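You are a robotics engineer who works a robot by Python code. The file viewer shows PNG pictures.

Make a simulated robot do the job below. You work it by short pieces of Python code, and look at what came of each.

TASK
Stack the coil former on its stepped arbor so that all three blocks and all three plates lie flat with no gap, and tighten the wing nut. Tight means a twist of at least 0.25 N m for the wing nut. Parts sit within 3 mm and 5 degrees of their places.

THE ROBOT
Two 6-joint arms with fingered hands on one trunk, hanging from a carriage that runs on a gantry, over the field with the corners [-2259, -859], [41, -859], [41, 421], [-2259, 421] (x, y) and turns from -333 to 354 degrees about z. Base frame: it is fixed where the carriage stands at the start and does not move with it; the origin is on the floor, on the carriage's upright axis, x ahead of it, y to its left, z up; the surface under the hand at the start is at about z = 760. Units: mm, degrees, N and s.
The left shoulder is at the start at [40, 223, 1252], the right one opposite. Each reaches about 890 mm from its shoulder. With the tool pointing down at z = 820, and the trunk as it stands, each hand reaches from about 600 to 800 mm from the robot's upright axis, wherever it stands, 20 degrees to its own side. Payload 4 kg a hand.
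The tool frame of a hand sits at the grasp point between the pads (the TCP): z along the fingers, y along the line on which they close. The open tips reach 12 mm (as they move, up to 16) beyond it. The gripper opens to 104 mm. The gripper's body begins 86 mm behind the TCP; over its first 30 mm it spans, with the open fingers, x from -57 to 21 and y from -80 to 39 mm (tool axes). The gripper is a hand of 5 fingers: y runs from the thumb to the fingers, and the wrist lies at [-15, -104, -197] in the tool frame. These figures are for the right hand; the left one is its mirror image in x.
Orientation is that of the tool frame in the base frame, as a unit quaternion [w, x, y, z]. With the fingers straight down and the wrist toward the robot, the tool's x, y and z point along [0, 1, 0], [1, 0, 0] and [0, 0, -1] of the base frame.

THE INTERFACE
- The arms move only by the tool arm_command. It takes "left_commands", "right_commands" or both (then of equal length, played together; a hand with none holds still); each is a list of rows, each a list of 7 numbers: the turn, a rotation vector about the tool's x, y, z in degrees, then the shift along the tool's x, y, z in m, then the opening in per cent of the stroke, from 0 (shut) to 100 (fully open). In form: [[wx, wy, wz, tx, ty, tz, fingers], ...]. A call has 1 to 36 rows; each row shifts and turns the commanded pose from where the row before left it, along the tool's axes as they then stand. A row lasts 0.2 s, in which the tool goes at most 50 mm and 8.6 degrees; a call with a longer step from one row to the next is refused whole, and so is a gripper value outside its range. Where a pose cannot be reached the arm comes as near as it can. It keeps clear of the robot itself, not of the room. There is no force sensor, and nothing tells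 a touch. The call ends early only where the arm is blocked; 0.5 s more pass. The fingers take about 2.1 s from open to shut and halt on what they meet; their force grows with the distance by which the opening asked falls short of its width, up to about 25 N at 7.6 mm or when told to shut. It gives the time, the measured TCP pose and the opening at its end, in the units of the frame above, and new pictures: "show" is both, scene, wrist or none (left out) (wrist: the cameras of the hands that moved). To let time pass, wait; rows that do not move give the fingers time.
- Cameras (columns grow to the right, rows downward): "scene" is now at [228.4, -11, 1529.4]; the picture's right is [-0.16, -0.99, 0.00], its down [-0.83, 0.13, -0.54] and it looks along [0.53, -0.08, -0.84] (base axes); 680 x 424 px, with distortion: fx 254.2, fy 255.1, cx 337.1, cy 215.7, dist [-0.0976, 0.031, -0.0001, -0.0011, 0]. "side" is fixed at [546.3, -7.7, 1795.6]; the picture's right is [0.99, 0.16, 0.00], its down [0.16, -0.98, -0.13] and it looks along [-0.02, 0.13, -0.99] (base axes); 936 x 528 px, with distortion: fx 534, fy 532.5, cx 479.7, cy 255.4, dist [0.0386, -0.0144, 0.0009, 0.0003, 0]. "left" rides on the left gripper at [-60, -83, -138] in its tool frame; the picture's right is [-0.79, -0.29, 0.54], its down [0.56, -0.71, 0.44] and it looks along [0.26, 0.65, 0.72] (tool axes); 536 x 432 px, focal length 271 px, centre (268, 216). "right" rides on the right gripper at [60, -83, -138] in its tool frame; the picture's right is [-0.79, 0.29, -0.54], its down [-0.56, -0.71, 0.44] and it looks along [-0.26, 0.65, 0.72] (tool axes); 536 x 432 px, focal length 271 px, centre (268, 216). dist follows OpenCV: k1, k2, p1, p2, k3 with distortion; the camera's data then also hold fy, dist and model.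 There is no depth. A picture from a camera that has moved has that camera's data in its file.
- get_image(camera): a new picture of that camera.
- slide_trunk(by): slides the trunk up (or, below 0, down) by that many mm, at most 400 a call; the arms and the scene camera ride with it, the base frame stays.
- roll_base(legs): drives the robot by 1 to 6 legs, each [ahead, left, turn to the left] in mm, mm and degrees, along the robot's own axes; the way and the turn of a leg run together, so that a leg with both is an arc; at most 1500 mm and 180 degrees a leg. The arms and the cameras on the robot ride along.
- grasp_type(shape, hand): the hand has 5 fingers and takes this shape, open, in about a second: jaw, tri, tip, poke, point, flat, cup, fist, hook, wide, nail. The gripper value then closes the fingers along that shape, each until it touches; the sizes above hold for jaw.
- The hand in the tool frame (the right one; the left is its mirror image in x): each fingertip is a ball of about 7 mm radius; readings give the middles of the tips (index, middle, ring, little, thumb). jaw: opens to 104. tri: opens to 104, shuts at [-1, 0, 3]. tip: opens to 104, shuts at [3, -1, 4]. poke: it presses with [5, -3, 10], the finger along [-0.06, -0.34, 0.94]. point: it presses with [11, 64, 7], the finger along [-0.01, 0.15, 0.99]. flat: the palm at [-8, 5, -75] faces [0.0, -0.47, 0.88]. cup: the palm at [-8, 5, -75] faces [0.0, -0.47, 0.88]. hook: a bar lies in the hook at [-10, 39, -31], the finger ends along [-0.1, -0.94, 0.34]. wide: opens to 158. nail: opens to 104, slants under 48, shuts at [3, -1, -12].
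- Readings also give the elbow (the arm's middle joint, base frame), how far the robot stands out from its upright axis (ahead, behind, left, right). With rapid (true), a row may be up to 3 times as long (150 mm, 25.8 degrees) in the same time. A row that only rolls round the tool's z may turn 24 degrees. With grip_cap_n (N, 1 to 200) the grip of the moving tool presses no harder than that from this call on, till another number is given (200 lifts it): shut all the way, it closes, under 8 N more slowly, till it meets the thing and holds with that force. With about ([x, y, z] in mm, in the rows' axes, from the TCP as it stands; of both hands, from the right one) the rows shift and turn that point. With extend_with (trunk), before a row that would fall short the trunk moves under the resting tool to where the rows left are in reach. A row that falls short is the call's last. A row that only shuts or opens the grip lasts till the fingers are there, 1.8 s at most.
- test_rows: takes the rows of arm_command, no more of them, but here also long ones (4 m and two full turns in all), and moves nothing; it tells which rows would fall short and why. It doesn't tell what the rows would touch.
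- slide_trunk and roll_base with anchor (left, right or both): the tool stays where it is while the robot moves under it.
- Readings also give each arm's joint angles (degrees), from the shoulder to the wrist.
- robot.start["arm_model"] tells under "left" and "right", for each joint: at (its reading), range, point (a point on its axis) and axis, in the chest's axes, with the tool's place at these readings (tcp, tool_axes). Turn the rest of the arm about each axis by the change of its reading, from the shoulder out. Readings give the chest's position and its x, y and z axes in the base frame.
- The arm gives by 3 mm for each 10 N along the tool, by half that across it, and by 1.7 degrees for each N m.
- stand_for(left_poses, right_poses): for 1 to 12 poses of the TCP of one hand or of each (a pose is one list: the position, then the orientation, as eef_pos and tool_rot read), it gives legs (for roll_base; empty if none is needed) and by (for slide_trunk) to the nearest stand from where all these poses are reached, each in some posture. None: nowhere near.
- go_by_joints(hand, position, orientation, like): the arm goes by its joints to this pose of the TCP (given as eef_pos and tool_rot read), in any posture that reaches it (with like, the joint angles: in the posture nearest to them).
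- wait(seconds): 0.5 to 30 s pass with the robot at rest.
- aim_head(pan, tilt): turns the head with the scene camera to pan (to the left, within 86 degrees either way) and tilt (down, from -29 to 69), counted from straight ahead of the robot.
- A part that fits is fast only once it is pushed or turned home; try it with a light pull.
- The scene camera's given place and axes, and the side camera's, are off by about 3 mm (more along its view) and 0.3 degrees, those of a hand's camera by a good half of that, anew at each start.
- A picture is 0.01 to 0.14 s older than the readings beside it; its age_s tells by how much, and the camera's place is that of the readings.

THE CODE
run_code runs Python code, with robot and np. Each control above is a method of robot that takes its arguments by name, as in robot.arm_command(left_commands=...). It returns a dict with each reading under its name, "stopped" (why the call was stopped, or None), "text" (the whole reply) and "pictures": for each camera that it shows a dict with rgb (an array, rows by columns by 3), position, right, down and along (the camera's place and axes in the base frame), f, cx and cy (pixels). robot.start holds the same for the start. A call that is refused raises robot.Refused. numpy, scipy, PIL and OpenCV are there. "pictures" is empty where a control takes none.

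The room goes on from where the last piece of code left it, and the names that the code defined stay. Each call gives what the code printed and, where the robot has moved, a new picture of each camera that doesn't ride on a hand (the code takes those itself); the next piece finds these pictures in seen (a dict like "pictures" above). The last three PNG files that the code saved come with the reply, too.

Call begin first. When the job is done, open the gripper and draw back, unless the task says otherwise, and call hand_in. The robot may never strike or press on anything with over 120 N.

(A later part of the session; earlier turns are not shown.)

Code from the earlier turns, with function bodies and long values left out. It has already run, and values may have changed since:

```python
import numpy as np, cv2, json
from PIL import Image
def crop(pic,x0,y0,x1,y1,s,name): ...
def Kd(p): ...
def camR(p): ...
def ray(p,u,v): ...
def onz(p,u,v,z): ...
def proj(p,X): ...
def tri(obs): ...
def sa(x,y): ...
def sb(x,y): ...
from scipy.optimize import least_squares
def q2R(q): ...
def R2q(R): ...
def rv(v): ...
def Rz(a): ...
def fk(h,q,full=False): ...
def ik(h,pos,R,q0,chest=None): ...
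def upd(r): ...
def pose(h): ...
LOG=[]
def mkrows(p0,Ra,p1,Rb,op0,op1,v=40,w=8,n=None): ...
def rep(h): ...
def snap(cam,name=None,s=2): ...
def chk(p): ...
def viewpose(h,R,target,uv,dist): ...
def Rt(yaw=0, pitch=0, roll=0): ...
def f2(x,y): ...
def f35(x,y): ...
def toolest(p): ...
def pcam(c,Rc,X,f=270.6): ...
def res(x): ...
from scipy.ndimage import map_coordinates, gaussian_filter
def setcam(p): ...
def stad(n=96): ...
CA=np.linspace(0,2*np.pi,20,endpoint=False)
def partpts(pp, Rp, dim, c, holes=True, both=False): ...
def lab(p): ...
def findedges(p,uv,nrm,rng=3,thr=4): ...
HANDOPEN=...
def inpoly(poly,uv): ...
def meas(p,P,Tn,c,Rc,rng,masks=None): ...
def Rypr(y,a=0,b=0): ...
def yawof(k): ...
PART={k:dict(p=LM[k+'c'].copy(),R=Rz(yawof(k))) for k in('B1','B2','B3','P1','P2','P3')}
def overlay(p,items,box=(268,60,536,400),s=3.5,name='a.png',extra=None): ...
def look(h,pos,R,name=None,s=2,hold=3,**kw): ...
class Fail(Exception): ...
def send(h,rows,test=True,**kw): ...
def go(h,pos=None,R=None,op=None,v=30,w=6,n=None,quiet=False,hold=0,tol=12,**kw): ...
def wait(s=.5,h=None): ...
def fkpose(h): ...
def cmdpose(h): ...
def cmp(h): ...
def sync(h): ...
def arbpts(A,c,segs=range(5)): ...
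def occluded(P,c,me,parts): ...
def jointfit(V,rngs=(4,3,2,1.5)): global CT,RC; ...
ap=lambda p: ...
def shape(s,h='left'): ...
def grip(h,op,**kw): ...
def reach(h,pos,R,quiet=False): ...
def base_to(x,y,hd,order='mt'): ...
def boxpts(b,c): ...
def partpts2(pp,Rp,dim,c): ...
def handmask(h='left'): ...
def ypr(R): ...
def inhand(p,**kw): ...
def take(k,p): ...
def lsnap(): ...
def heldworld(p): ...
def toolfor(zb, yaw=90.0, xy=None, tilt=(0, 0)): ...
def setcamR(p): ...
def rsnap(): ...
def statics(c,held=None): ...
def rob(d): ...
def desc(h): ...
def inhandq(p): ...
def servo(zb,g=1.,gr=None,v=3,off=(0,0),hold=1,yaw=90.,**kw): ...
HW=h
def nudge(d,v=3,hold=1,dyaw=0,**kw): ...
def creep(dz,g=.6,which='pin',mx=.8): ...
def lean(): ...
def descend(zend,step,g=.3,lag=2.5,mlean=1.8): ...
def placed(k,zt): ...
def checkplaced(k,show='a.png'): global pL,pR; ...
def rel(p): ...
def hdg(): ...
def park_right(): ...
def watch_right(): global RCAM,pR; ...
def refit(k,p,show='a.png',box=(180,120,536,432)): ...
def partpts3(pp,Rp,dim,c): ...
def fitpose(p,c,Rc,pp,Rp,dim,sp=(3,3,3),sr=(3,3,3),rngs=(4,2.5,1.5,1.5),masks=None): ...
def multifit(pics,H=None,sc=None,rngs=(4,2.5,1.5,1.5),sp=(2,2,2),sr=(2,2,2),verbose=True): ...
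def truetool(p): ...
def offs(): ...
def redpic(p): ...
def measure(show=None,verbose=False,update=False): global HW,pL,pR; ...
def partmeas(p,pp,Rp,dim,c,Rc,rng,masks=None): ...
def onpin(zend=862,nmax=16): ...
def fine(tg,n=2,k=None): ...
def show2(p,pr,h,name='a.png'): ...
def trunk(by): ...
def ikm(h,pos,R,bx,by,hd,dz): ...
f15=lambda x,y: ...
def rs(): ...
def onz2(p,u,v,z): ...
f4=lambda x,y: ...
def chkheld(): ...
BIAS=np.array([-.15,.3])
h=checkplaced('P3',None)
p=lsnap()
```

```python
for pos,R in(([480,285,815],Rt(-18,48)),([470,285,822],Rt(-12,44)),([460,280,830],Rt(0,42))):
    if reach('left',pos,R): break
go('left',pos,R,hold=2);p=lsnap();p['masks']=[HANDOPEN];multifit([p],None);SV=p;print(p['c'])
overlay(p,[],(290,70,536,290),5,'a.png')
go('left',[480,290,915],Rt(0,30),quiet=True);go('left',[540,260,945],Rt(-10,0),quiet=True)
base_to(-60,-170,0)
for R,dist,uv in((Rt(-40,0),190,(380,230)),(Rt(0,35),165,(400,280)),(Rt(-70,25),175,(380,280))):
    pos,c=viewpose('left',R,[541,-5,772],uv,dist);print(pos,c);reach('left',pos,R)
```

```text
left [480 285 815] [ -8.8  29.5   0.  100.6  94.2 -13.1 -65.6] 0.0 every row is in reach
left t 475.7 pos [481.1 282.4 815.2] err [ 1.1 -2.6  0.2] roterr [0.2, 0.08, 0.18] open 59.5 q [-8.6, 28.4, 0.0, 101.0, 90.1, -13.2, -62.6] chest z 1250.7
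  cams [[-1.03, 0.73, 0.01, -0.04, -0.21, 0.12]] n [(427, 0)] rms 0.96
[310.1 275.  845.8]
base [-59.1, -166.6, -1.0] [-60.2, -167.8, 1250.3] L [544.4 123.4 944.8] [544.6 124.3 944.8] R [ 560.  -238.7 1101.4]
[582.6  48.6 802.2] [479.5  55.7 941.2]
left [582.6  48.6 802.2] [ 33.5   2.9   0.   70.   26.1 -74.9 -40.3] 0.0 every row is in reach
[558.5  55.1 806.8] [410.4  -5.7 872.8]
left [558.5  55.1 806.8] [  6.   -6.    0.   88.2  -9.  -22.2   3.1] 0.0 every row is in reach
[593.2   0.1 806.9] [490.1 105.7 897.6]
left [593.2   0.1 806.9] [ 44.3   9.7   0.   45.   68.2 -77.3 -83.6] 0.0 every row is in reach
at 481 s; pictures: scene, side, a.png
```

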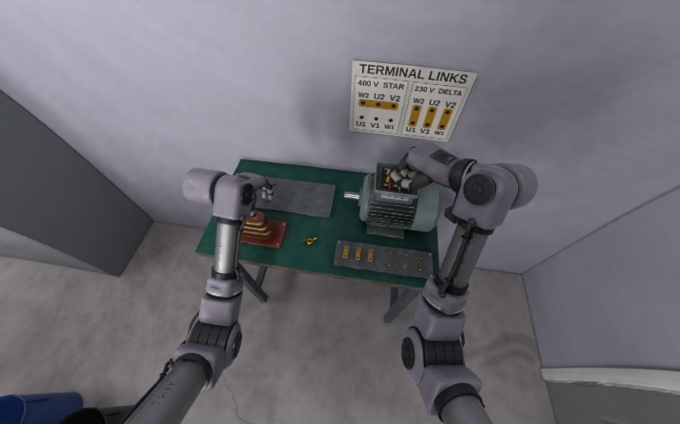

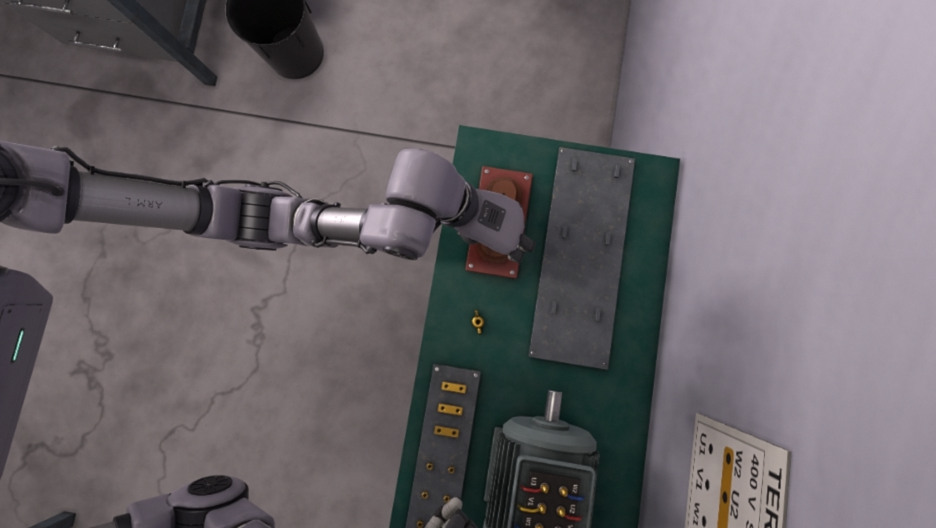

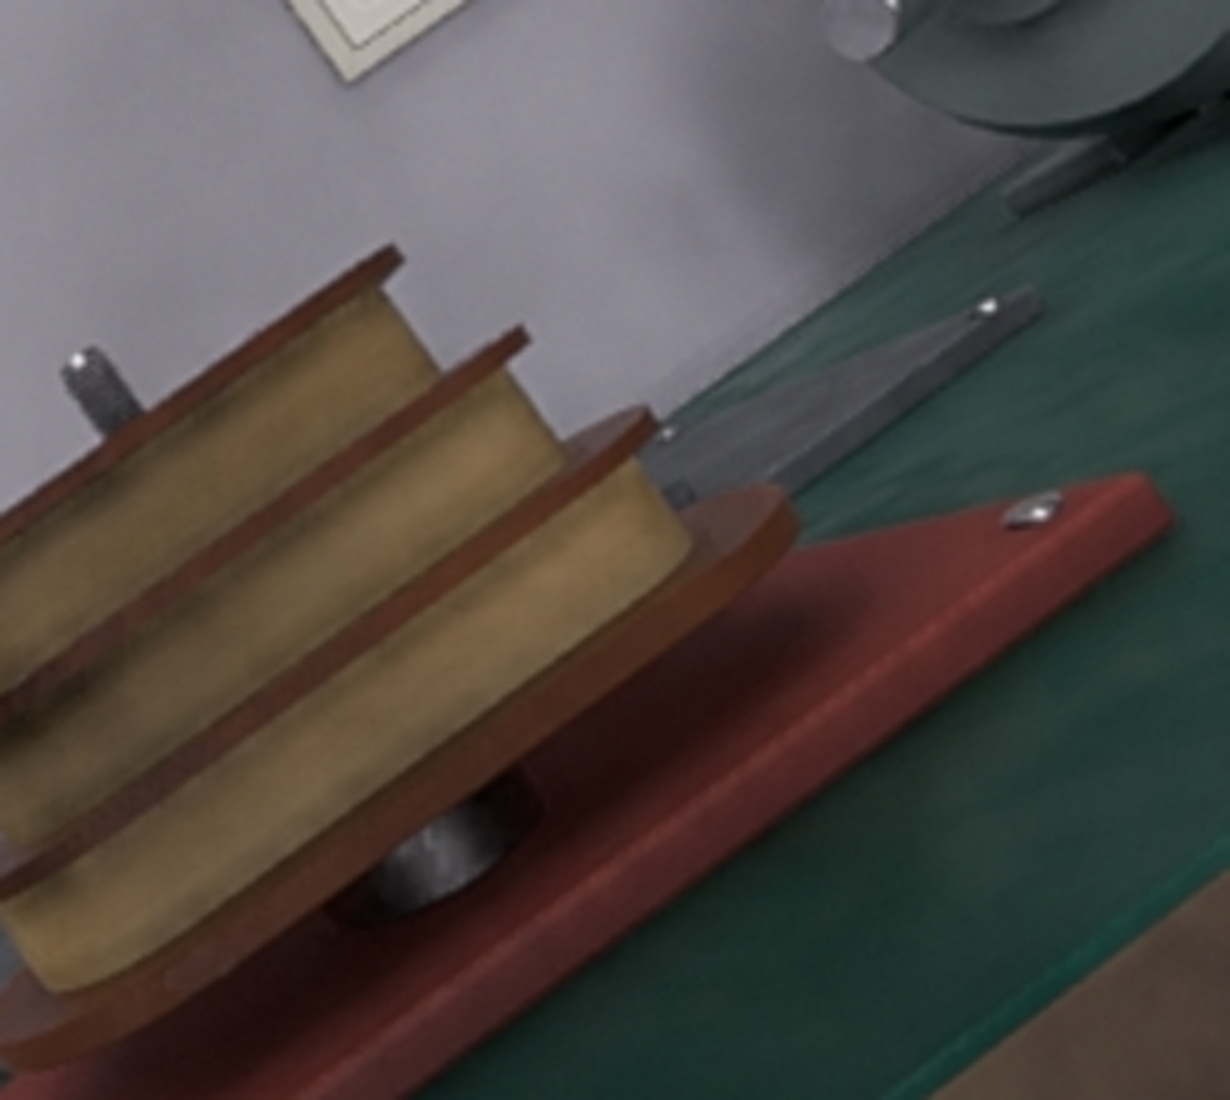

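```python
NV=[]
def nview(pos,R):
    go('left',pos,R,hold=2);p=lsnap();p['masks']=[HANDOPEN];multifit([p],None);NV.append(p)
    u,v=pcam(p['c'],p['Rc'],[541,-5,772])[0].astype(int);p['box']=(u-55,v-50,u+55,v+50)
    return overlay(p,[],p['box'],7,None)
go('left',[585,20,930],Rt(-40,0),quiet=True)
a=nview([580,30,805],Rt(-40,0))
go('left',[560,20,830],Rt(-15,25),quiet=True)
b=nview([545,28,805],Rt(-5,36))
go('left',[560,20,830],Rt(-15,25),quiet=True)
c=nview([590,-5,812],Rt(-70,22))
Image.fromarray(np.hstack([a,b])).save('a.png');Image.fromarray(c).save('b.png');print([p['box'] for p in NV])
```

```text
left t 484.3 pos [580.8  32.3 805.4] err [0.8 2.3 0.4] roterr [0.1, 0.05, -0.1] open 59.5 q [33.2, 0.8, 0.0, 71.3, 23.8, -75.6, -39.4] chest z 1250.3
  cams [[-0.29, -0.19, -0.22, -0.03, 0.03, 0.01]] n [(17, 0)] rms 0.49
left t 487.0 pos [545.5  28.6 805.7] err [0.5 0.6 0.7] roterr [0.25, 0.22, 0.05] open 59.5 q [3.7, -7.6, 0.0, 92.5, 2.8, -23.7, -11.1] chest z 1250.3
  cams [[0.3, -0.18, -0.88, -0.05, 0.01, -0.04]] n [(102, 0)] rms 0.71
left t 490.6 pos [590.5  -5.4 812.6] err [ 0.5 -0.4  0.6] roterr [0.02, -0.13, -0.15] open 59.5 q [42.3, 8.5, 0.0, 51.1, 63.7, -78.6, -78.8] chest z 1250.2
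  cams [[-0.39, 0.0, -0.41, 0.01, 0.06, -0.01]] n [(3, 0)] rms 0.4
[(np.int64(314), np.int64(203), np.int64(424), np.int64(303)), (np.int64(295), np.int64(232), np.int64(405), np.int64(332)), (np.int64(322), np.int64(240), np.int64(432), np.int64(340))]
at 491 s; pictures: scene, side, a.png, b.png
```

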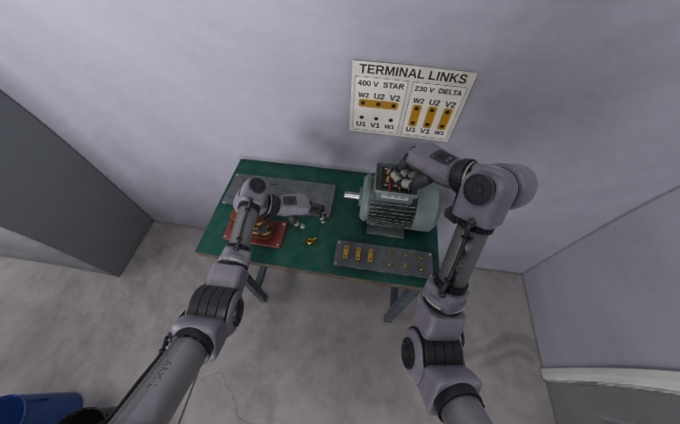

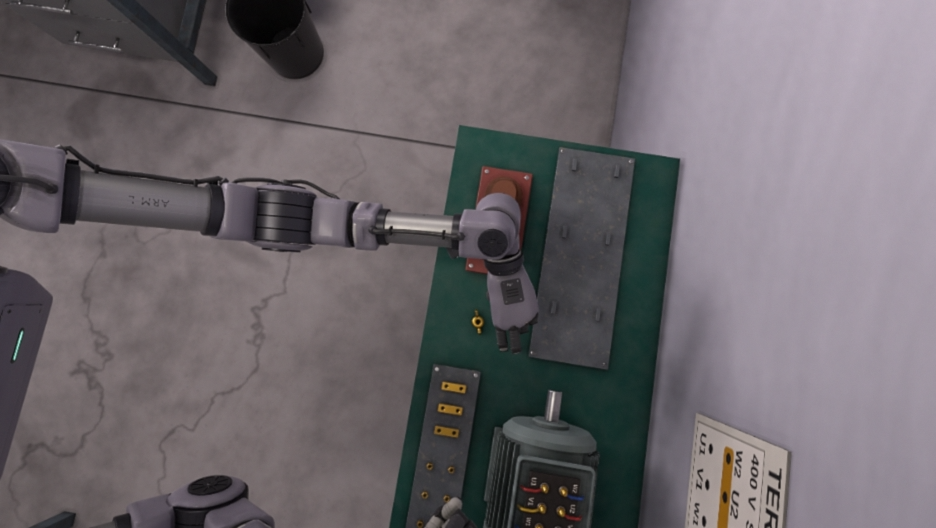

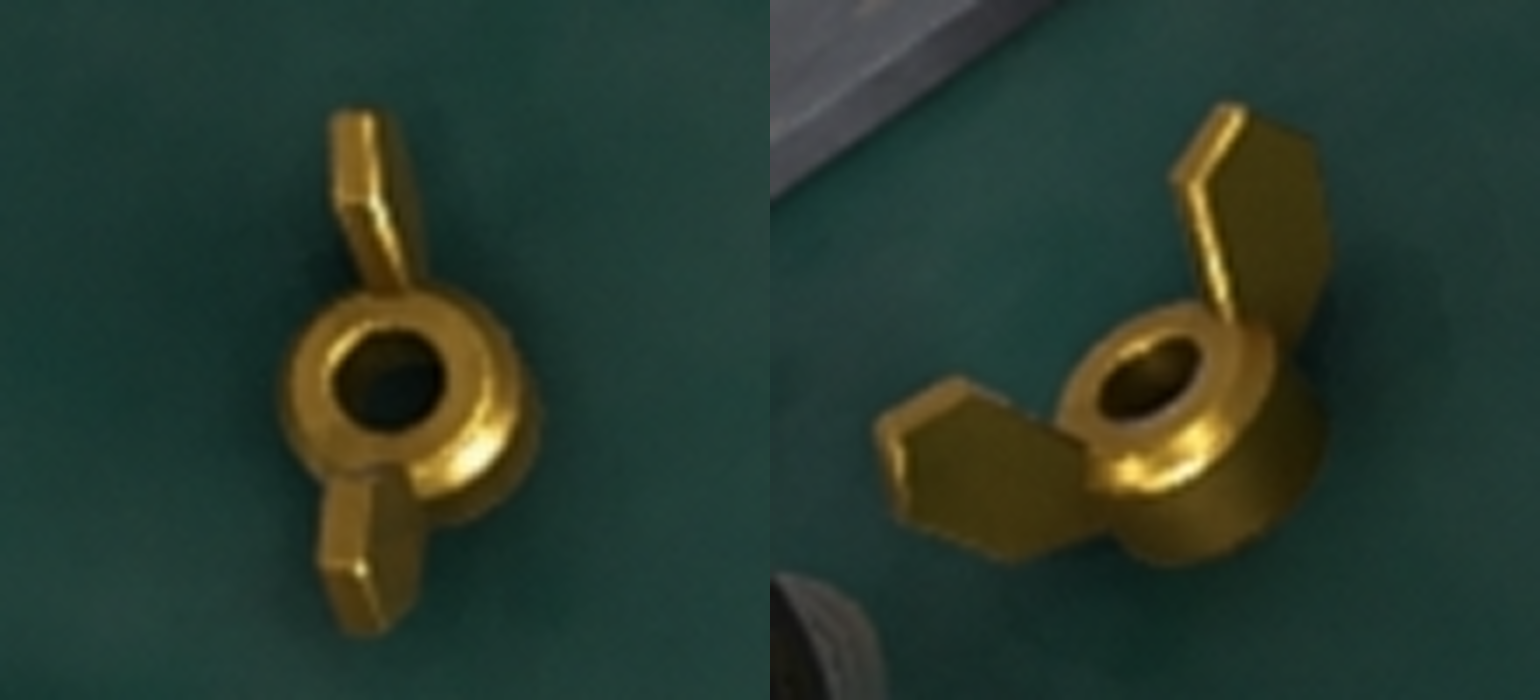

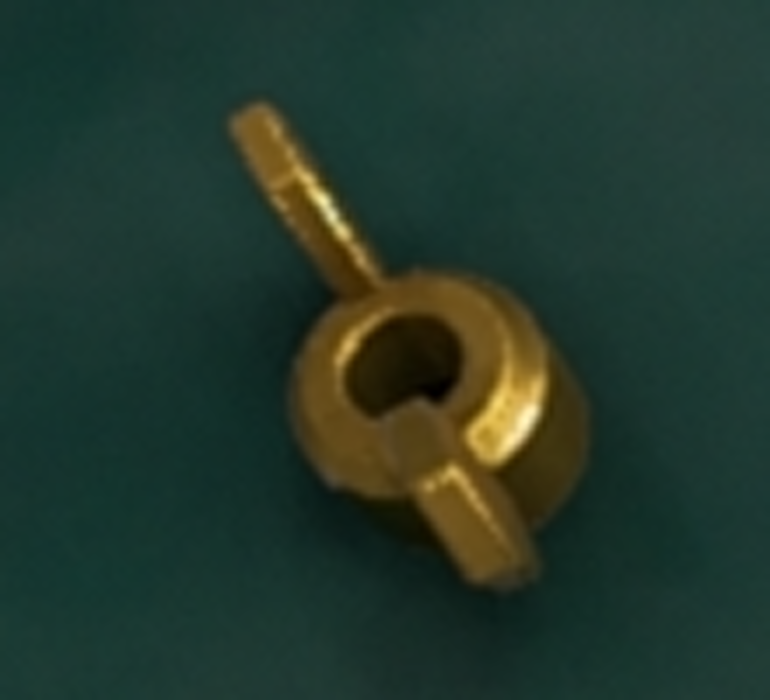

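```python
def tri2(obs):
    A=np.zeros((3,3));b=np.zeros(3)
    for p,u,v in obs:
        r=p['Rc']@np.array([(u-268)/270.6,(v-216)/270.6,1]);r/=np.linalg.norm(r);M=np.eye(3)-np.outer(r,r);A+=M;b+=M@p['c']
    X=np.linalg.solve(A,b);return X,[(pcam(p['c'],p['Rc'],X)[0]-[u,v]).round(1).tolist() for p,u,v in obs]
def nv(i,x,y): b=NV[i]['box'];return (NV[i],b[0]+(x+.5)/7-.5,b[1]+(y+.5)/7-.5)
NP={}
for k,o in dict(hole=((389,381),(380,378),(403,367)),Ao=((355,112),(462,105),(250,110)),Ai=((355,203),(415,178),(283,183)),Bi=((343,480),(190,385),(420,402)),Bo=((342,565),(115,425),(432,475)),Bl=((362,630),(130,515),(495,580))).items():
    NP[k],r_=tri2([nv(i,*a) for i,a in enumerate(o)]);print(k,NP[k],r_)
d=NP['Bo']-NP['Ao'];ny=np.degrees(np.arctan2(d[1],d[0]));print(ny,np.linalg.norm(d),(NP['Bo']+NP['Ao'])/2)
# side profile of the near faces, on the plane 2 mm off the wings' middle
cen=(NP['Bo']+NP['Ao'])/2;ex=Rz(ny)[:,0];ey=Rz(ny)[:,1]
def onplane(o,off):
    p,u,v=o;r=p['Rc']@np.array([(u-268)/270.6,(v-216)/270.6,1]);s=((cen+off*ey-p['c'])@ey)/(r@ey);X=p['c']+s*r;return np.array([(X-cen)@ex,X[2]-760])
for a in((542,143),(562,262),(522,355),(478,110),(428,185),(460,320),(135,520),(243,562),(345,530),(200,392),(128,432),(320,462)): print(a,onplane(nv(1,*a),2))
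```

```text
hole [540.5  -3.3 771.5] [[0.6, -0.6], [-0.3, -0.3], [0.1, 0.8]]
Ao [546.6 -23.1 785.6] [[0.5, -0.2], [-0.2, -0.3], [-0.2, 0.5]]
Ai [544.8 -15.8 783.1] [[0.4, -0.9], [-0.5, 0.1], [0.1, 0.7]]
Bi [535.8   9.3 784.1] [[2.3, 0.0], [-0.3, -0.8], [-1.5, 1.3]]
Bo [534.1  16.3 785.6] [[0.5, -0.6], [-0.3, -0.3], [0.2, 0.9]]
Bl [533.4  20.1 778. ] [[0.3, -0.2], [-0.2, -0.1], [-0.0, 0.4]]
107.52324208271222 41.37725369257828 [540.3  -3.4 785.6]
(542, 143) [-23.8  18.6]
(562, 262) [-18.9   8.7]
(522, 355) [-10.9   4.8]
(478, 110) [-20.9  25.1]
(428, 185) [-13.3  23.1]
(460, 320) [-8.3 11.5]
(135, 520) [24.6 18.7]
(243, 562) [19.8  8.8]
(345, 530) [11.1  4.2]
(200, 392) [13.5 23.3]
(128, 432) [20.3 25.1]
(320, 462) [ 9.1 10.7]
at 491 s; pictures: none, as the robot has not moved
```

```python
from scipy.spatial import ConvexHull
NUT=dict(r=11.,h1=9.,rt=8.7,h=11.8,hole=4.7,wing=np.array([(8.5,11.5),(13.4,23.2),(20.7,25.4),(24.2,18.6),(19.3,8.7),(10,4.2)]),t=2.)
def nutpieces(N=None):
    N=N or NUT;a=np.linspace(0,2*np.pi,32,endpoint=False);ring=lambda r,z:np.c_[r*np.cos(a),r*np.sin(a),z+0*a]
    w=np.vstack([np.c_[N['wing'][:,0],s*N['t']*np.ones(6),N['wing'][:,1]] for s in(1,-1)])
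    return [np.vstack([ring(N['r'],0),ring(N['r'],N['h1']),ring(N['rt'],N['h'])]),w,w*[-1,1,1]]
def nutpts(pp,Rp,c,Rc,N=None):
    N=N or NUT;pcs=[q@Rp.T+pp for q in nutpieces(N)];uvs=[pcam(c,Rc,q) for q in pcs];hs=[ConvexHull(u).vertices for u in uvs];P=[];T=[]
    for i,(q,u,hv) in enumerate(zip(pcs,uvs,hs)):
        for a,b in zip(hv,np.roll(hv,-1)):
            l=np.linalg.norm(u[a]-u[b]);m=max(1,int(l/2.2))
            if l<.8: continue
            for s in(np.arange(m)+.5)/m:
                x=u[a]+s*(u[b]-u[a])
                if all(cv2.pointPolygonTest(uvs[j][hs[j]].astype(np.float32),(float(x[0]),float(x[1])),True)<-1.5 for j in range(3) if j!=i):
                    P.append(q[a]+s*(q[b]-q[a]));t=q[b]-q[a];T.append(t/np.linalg.norm(t))
    return np.array(P),np.array(T)
def yelpic(p):
    if 'yel' not in p:
        a=p['rgb'].astype(float);s=gaussian_filter(np.clip(a[...,1]-a[...,2]+.25*(a[...,0]-a[...,1]),-99,48),.5)
        p['yel']=dict(lab=np.stack([s,0*s,0*s],-1),masks=p.get('masks',[]))
    return p['yel']
def nutmeas(p,pp,Rp,c,Rc,rng):
    P,T=nutpts(pp,Rp,c,Rc);y=yelpic(p);e,n,ok=meas(y,P,T,c,Rc,rng,p.get('masks',[]))
    s=y['lab'][...,0];a=map_coordinates(s,(e+2*n).T[::-1],order=1,mode='nearest');b=map_coordinates(s,(e-2*n).T[::-1],order=1,mode='nearest')
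    ok&=(np.maximum(a,b)>24)&(np.minimum(a,b)<25)
    if (c-pp)@Rp[:,2]/np.linalg.norm(c-pp)>.6:
        nn=np.c_[np.cos(CA),np.sin(CA),0*CA];H=(nn*NUT['hole']+[0,0,NUT['h']])@Rp.T+pp;TH=np.c_[-nn[:,1],nn[:,0],nn[:,2]]@Rp.T
        e2,n2,ok2=meas(p,H,TH,c,Rc,min(rng,2.5),p.get('masks',[]));P=np.vstack([P,H]);e=np.vstack([e,e2]);n=np.vstack([n,n2]);ok=np.r_[ok,ok2]
    return P,e,n,ok
def nutfit(views,pp,Rp,sp=(2,2,2),sr=(4,4,6),rngs=(5,3,2,1.5,1.5)):
    x=np.zeros(6);sp=np.array(sp,float);sr=np.array(sr,float)
    for rng in rngs:
        a,b=pp+x[:3],rv(x[3:])@Rp;M=[]
        for p,c,Rc in views:
            P,e,n,ok=nutmeas(p,a,b,c,Rc,rng);M.append(((P[ok]-a)@b,e[ok],n[ok],c,Rc))
        f=lambda x:np.r_[np.concatenate([rob(((pcam(c,Rc,Q@(rv(x[3:])@Rp).T+pp+x[:3])-e)*n).sum(1)/.4) for Q,e,n,c,Rc in M if len(Q)]+[[0.]]),x[:3]/sp,x[3:]/sr]
        s=least_squares(f,x);x=s.x
    return pp+x[:3],rv(x[3:])@Rp,([len(m[0]) for m in M],float(np.sqrt(np.mean(s.fun**2)).round(2)))
def nutshow(p,pp,Rp,s=7,half=55,c=None,Rc=None):
    c=p['c'] if c is None else c;Rc=p['Rc'] if Rc is None else Rc
    u,v=pcam(c,Rc,pp+Rp[:,2]*12)[0].astype(int);u=np.clip(u,half,536-half);v=np.clip(v,half,432-half)
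    nn=np.c_[np.cos(CA),np.sin(CA),0*CA];H=(nn*NUT['hole']+[0,0,NUT['h']])@Rp.T+pp
    q=dict(p);q['c'],q['Rc']=c,Rc
    return overlay(q,[],(u-half,v-half,u+half,v+half),s,None,extra=np.vstack([nutpts(pp,Rp,c,Rc)[0],H]))
npos,nR,info=nutfit([(p,p['c'],p['Rc']) for p in NV],np.array([540.4,-3.4,760]),Rz(107.5));print(npos,ypr(nR),info)
Image.fromarray(np.hstack([nutshow(p,npos,nR,6,48) for p in NV])).save('a.png')
```

```text
[540.7  -3.5 759.8] [107.3   0.8   0. ] ([79, 85, 70], 0.9)
at 491 s; pictures: a.png
```

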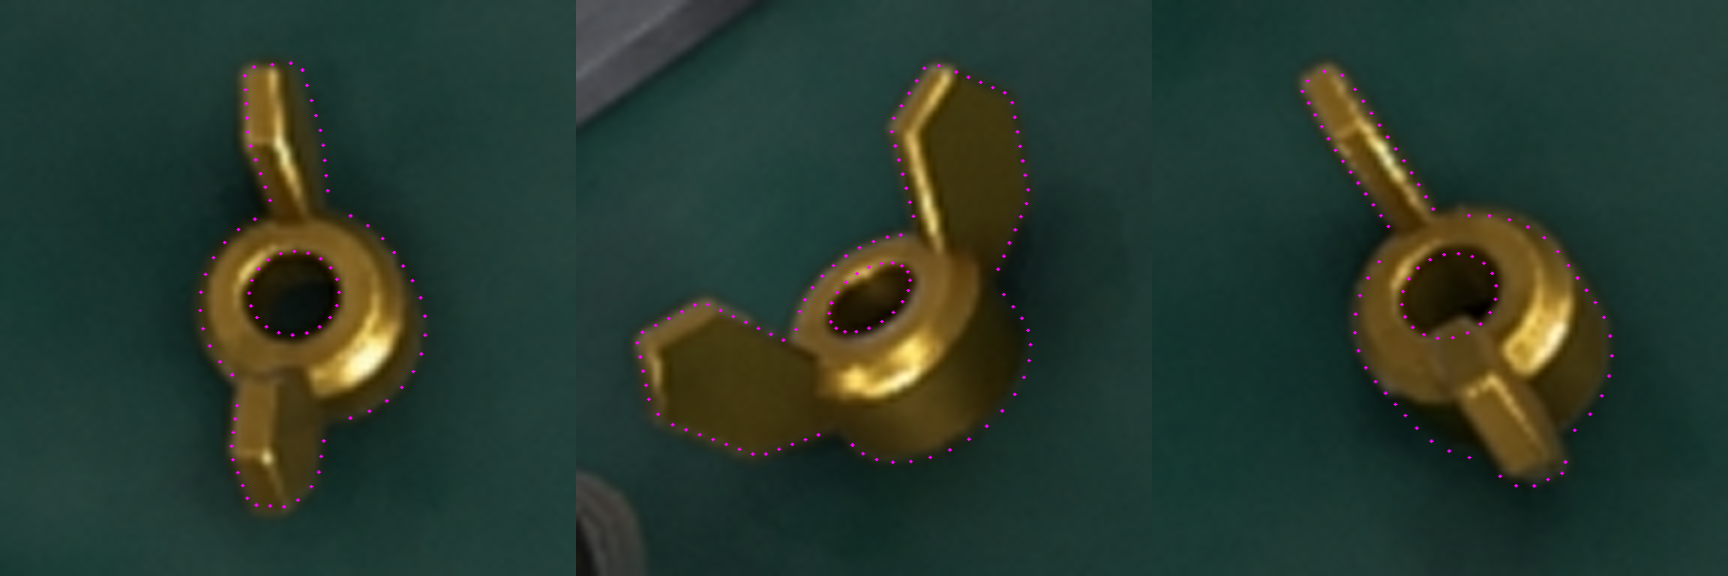

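```python
from PIL import Image
for c in ['left','scene','side']:
    p=snap(c)
    im=Image.fromarray(p['rgb']); im=im.resize((im.width*2,im.height*2),Image.LANCZOS); im.save(f'v_{c}.png')
```

```text
at 491 s; pictures: v_left.png, v_scene.png, v_side.png
```

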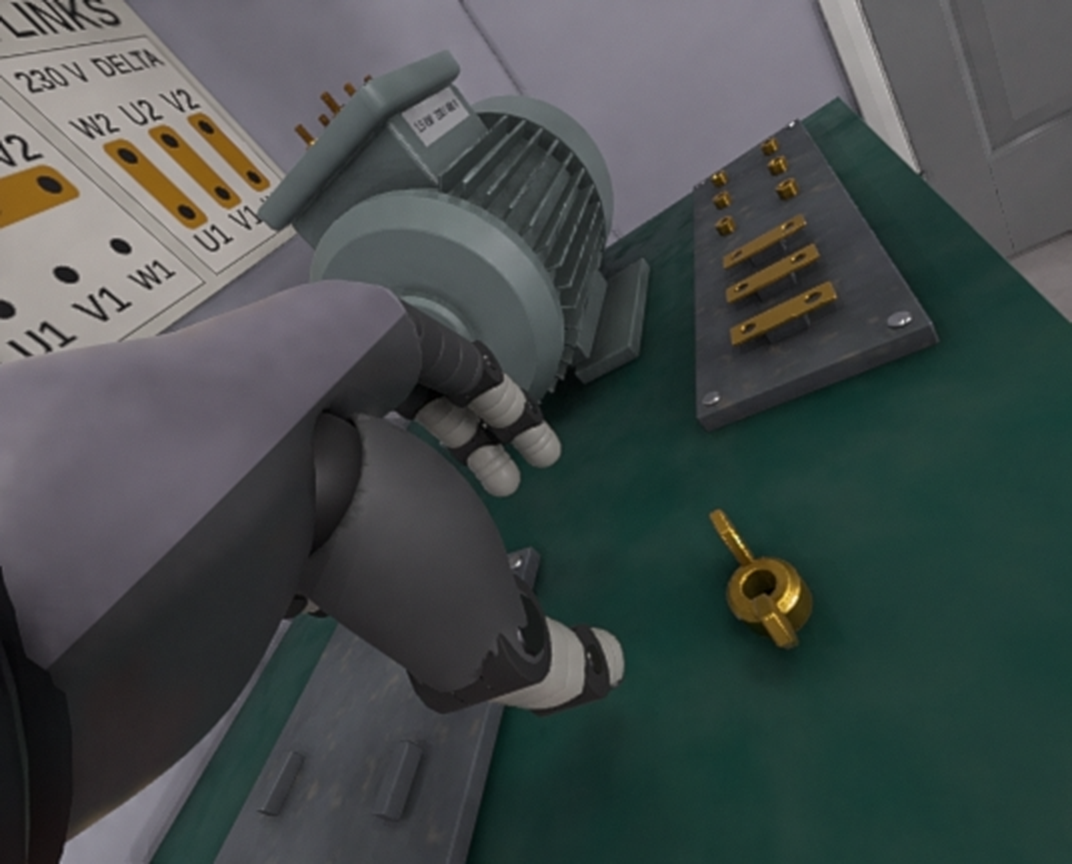

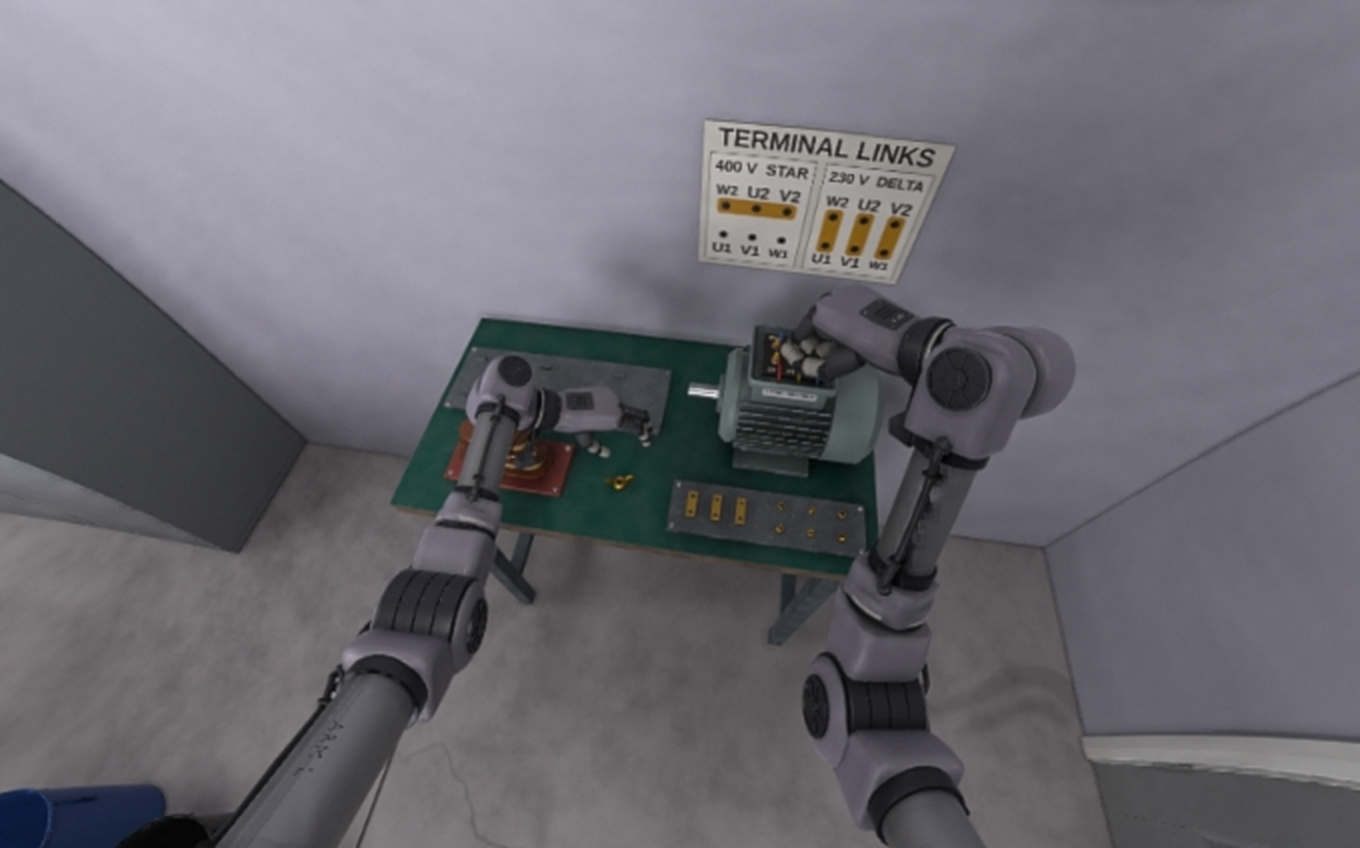

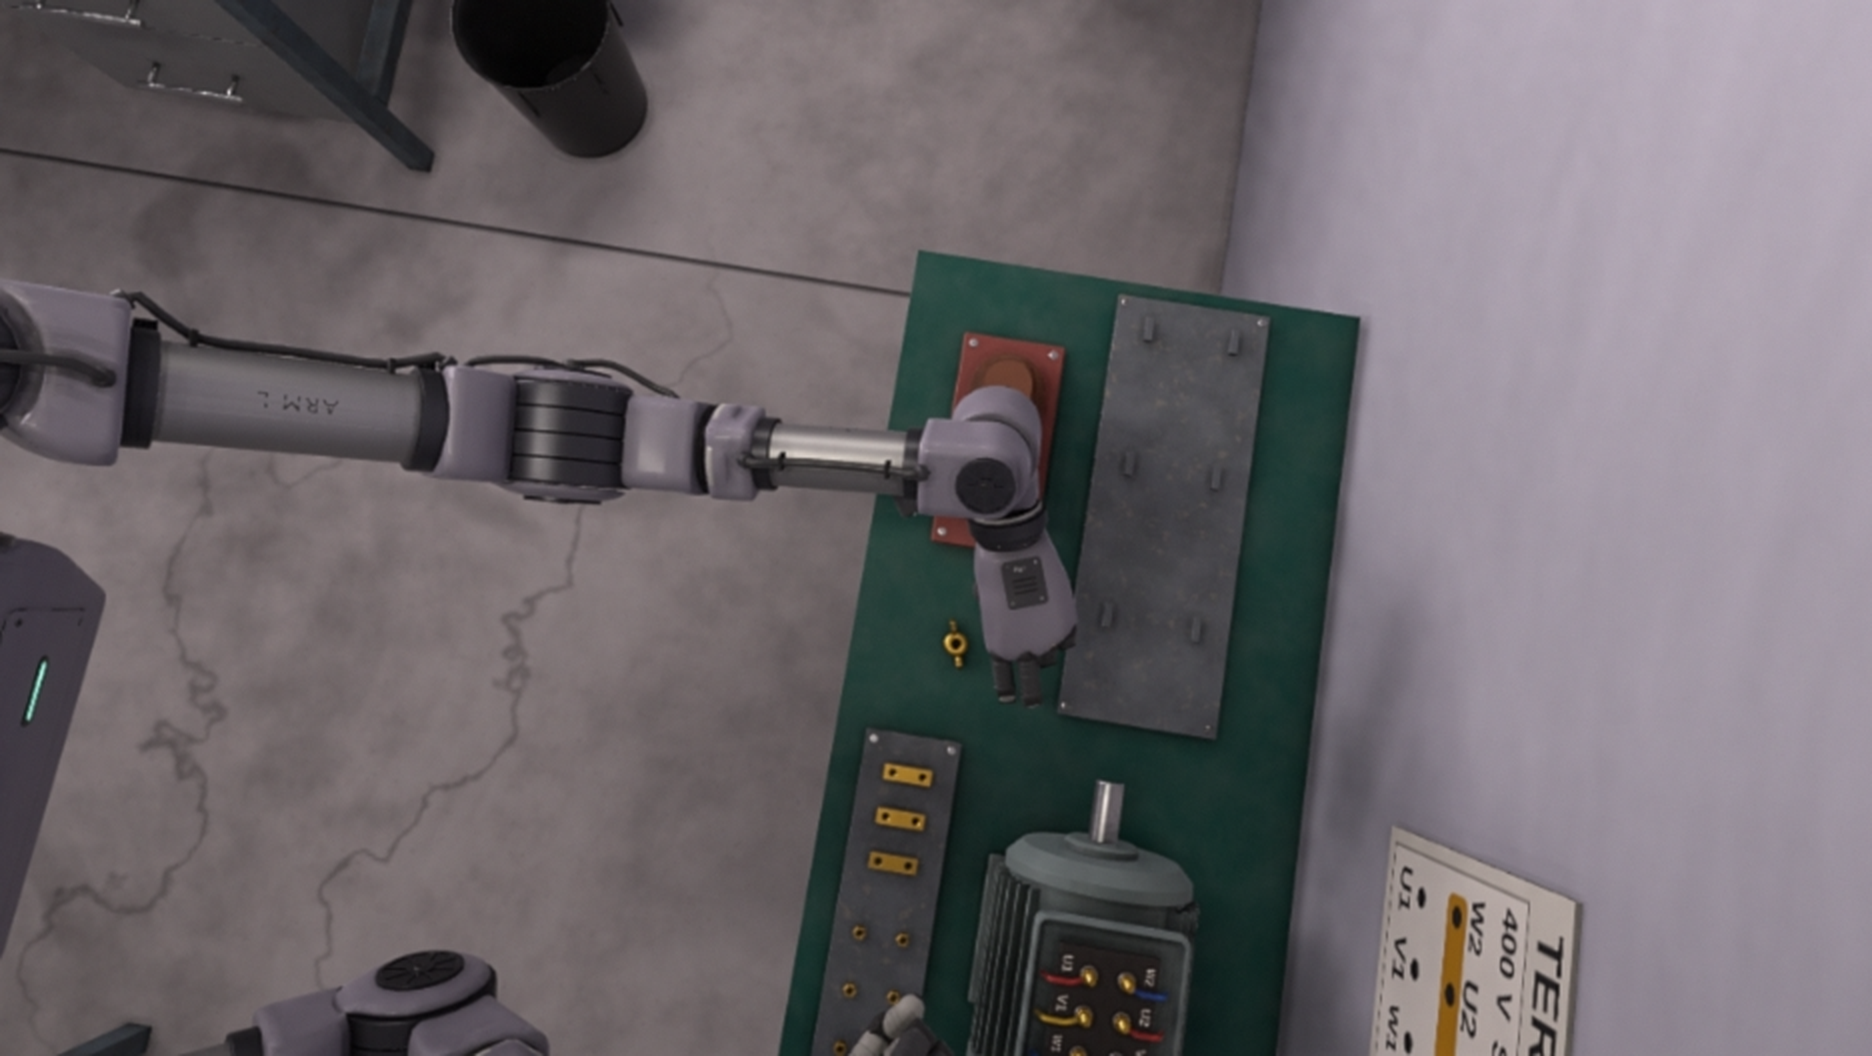

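```python
for h,p1,Rb,l in LOG[-8:]:
    print(h,p1,ypr(Rb),l[h+'_joint angles'])
for z in (830,800,771):
    for yaw in (17.4,):
        for pit in (0,):
            print(ikm('left',[540.6,-3.5,z],Rt(yaw,pit),-60.5,-167.8,-1,0))
for yaw in (60,45,30,17,0,-30,-60,-90,-120):
    print(yaw,[ (bx,by,round(ikm('left',[551,196,885],Rt(yaw),bx,by,0,0)[1])) for bx,by in [(-60,-30),(-60,-100),(0,-30),(-100,-30),(-60,30),(0,-100),(-30,-60)]])
```

```text
left [480. 290. 915.] [ 90.   0. 150.] [-2.7, 15.6, 0.0, 119.0, 6.1, -48.9, 11.1]
left [540. 260. 945.] [ 80.   0. 180.] [30.2, 8.5, 0.0, 99.6, 14.0, -93.2, -5.6]
left [585.  20. 930.] [ 50.   0. 180.] [39.5, -0.4, 0.0, 83.1, 21.9, -92.3, -32.2]
left [580.  30. 805.] [ 50.   0. 180.] [33.2, 0.8, 0.0, 71.3, 23.8, -75.6, -39.4]
left [560.  20. 830.] [ 75.   0. 155.] [11.5, -4.3, 0.0, 95.7, 13.3, -47.3, -19.1]
left [545.  28. 805.] [ 85.   0. 144.] [3.7, -7.6, 0.0, 92.5, 2.8, -23.7, -11.1]
left [560.  20. 830.] [ 75.   0. 155.] [11.5, -4.0, 0.0, 95.4, 13.4, -47.0, -18.9]
left [590.  -5. 812.] [ 20.   0. 158.] [42.3, 8.5, 0.0, 51.1, 63.7, -78.6, -78.8]
(array([ 22. , -18.1,   0. ,  83. , -30.4, -70.7,  21.1]), np.float64(-10.350264005681746))
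(array([ 20.9, -17.2,   0. ,  79. , -30.4, -66.1,  23.4]), np.float64(-9.878137352267157))
(array([ 20.2, -16.2,   0. ,  74.6, -30.6, -61.5,  25.9]), np.float64(-9.024668391077412))
60 [(-60, -30, 2), (-60, -100, 14), (0, -30, -12), (-100, -30, 8), (-60, 30, -8), (0, -100, 4), (-30, -60, 1)]
45 [(-60, -30, 0), (-60, -100, 14), (0, -30, -13), (-100, -30, 9), (-60, 30, -10), (0, -100, 4), (-30, -60, 0)]
30 [(-60, -30, 1), (-60, -100, 16), (0, -30, -11), (-100, -30, 9), (-60, 30, -11), (0, -100, 7), (-30, -60, 2)]
17 [(-60, -30, 4), (-60, -100, 20), (0, -30, -7), (-100, -30, 11), (-60, 30, -9), (0, -100, 12), (-30, -60, 6)]
0 [(-60, -30, 10), (-60, -100, 27), (0, -30, 0), (-100, -30, 17), (-60, 30, -3), (0, -100, 21), (-30, -60, 13)]
-30 [(-60, -30, 24), (-60, -100, 29), (0, -30, 18), (-100, -30, 24), (-60, 30, 11), (0, -100, 26), (-30, -60, 25)]
-60 [(-60, -30, 19), (-60, -100, 19), (0, -30, 14), (-100, -30, 23), (-60, 30, 19), (0, -100, 17), (-30, -60, 17)]
-90 [(-60, -30, 8), (-60, -100, 8), (0, -30, 1), (-100, -30, 9), (-60, 30, 9), (0, -100, 2), (-30, -60, 4)]
-120 [(-60, -30, -1), (-60, -100, -9), (0, -30, -38), (-100, -30, -26), (-60, 30, 5), (0, -100, -29), (-30, -60, -13)]
at 491 s; pictures: none, as the robot has not moved
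```

```python
go('left',[580,10,850],Rt(-50,15),quiet=True)
go('left',[540,70,945],Rt(-10,0))
base_to(-60,-300,0)
go('left',[540.6,-3.5,860],Rt(17.4),hold=2)
grip('left',36)
wait(.5)
p=lsnap()
pp,Rp,info=nutfit([(p,p['c'],p['Rc'])],npos,nR,sp=(2,2,.5),sr=(.5,.5,4))
print(pp,ypr(Rp),info)
Image.fromarray(nutshow(p,pp,Rp)).save('a.png')
crop(p,0,0,536,432,2,'b.png')
```

```text
left t 493.9 pos [538.2  70.9 945.5] err [-1.8  0.9  0.5] roterr [-0.19, -0.31, 0.02] open 59.5 q [29.4, -0.9, 0.0, 101.7, 4.6, -94.2, -6.9] chest z 1250.2
base [-58.1, -294.2, -0.7] [-58.4, -293.7, 1250.0] L [538.2 -54.8 944.9] [537.1 -54.5 943.6] R [ 560.8 -363.7 1101.4]
left t 497.6 pos [539.9  -4.3 858.7] err [-0.7 -0.8 -1.3] roterr [-0.18, 0.14, -0.09] open 59.5 q [23.0, -0.4, 0.0, 91.2, -11.2, -79.0, 16.9] chest z 1250.0
left 36 opening 36.4 [[-7.9, 25.1, 4.1], [9.6, 25.7, 4.0], [26.0, -7.1, -54.5], [42.1, -9.4, -61.4], [-0.7, -26.3, 2.9]] t 498.9
[540.2  -2.8 759.9] [107.9   0.6   0.1] ([56], 0.69)
at 499 s; pictures: scene, side, a.png, b.png
```

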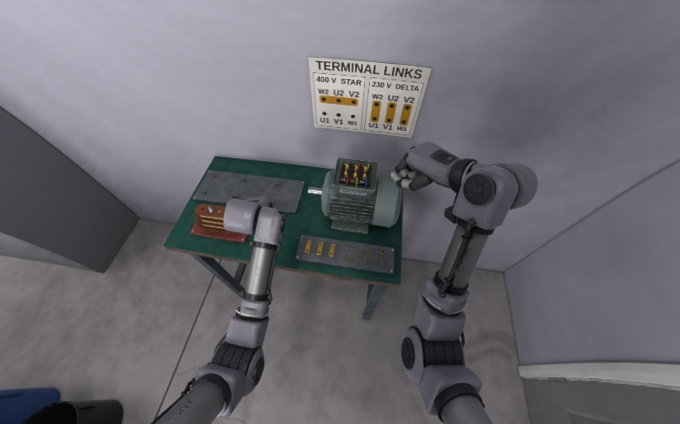

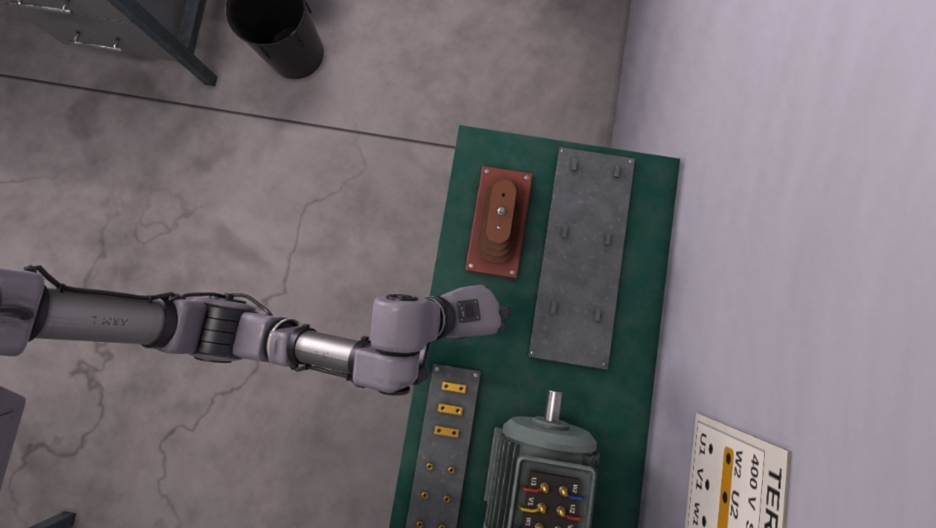

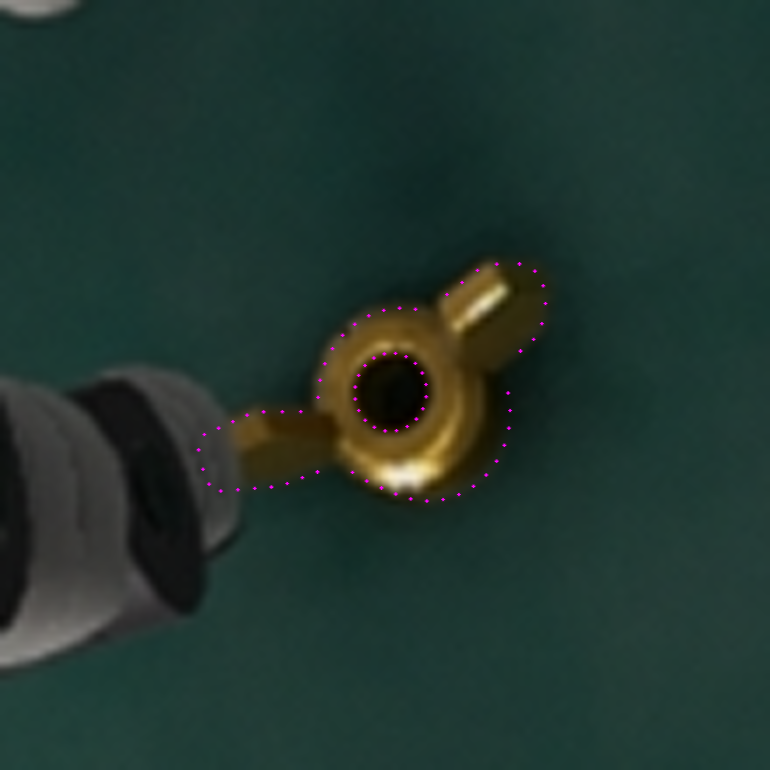

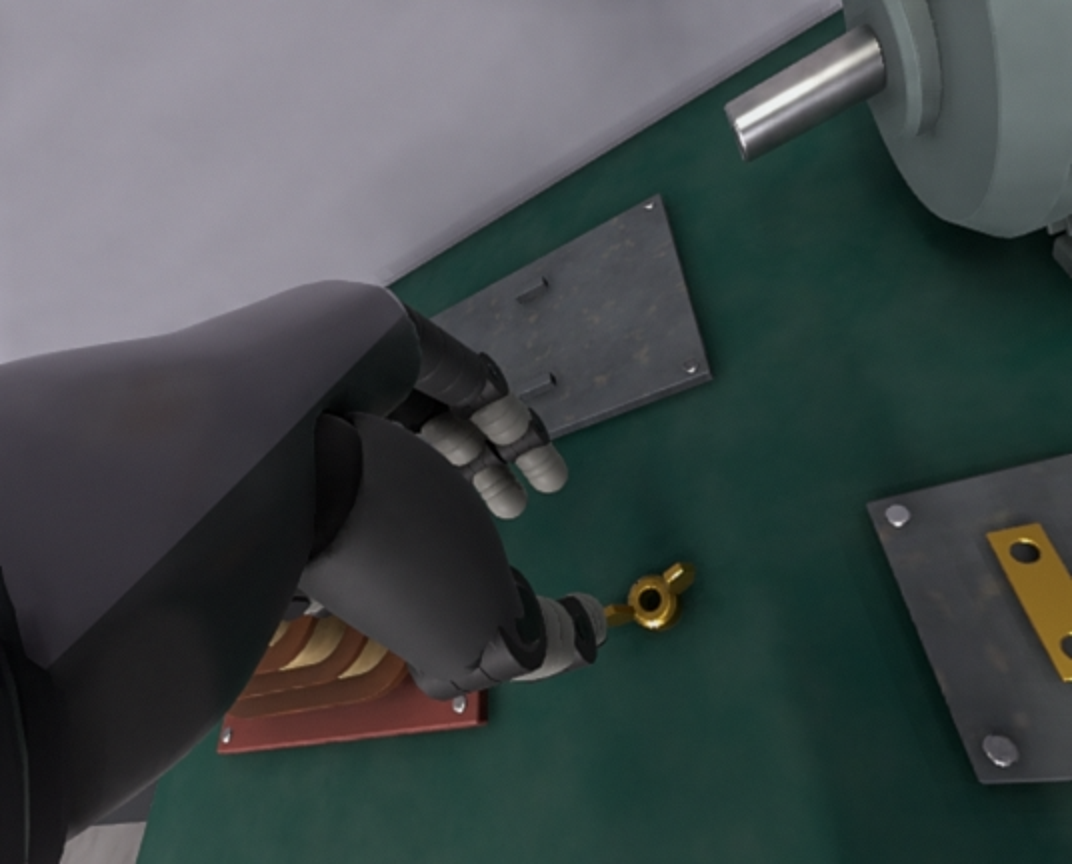

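```python
def nutin(p,pp,Rp):
    t,R=truetool(p);return R.T@(pp-t),R.T@Rp
Rg=Rt(17.6)
tg=np.array([540.5,-3.3,0])-Rg@np.array([.3,1.5,0])
go('left',[tg[0],tg[1],802],Rg,v=15,hold=2)
wait(.5)
p=lsnap()
pp,Rp,info=nutfit([(p,p['c'],p['Rc'])],npos,nR,sp=(2,2,1.5),sr=(.5,.5,4))
print(pp,ypr(Rp),info,nutin(p,pp,Rp)[0],truetool(p)[0])
Image.fromarray(nutshow(p,pp,Rp)).save('a.png')
crop(p,0,0,536,432,2,'b.png')
```

```text
left t 500.8 pos [540.   -5.3 800.1] err [ 0.8 -1.3 -1.9] roterr [-0.04, -0.25, -0.03] open 37.7 q [20.1, -0.5, 0.0, 84.4, -12.3, -69.1, 19.3] chest z 1250.0
[539.4  -3.4 760.5] [107.5   0.6  -0.1] ([55], 0.65) [ 1.   0.7 40.4] [538.9  -4.4 800.9]
at 501 s; pictures: scene, side, a.png, b.png
```

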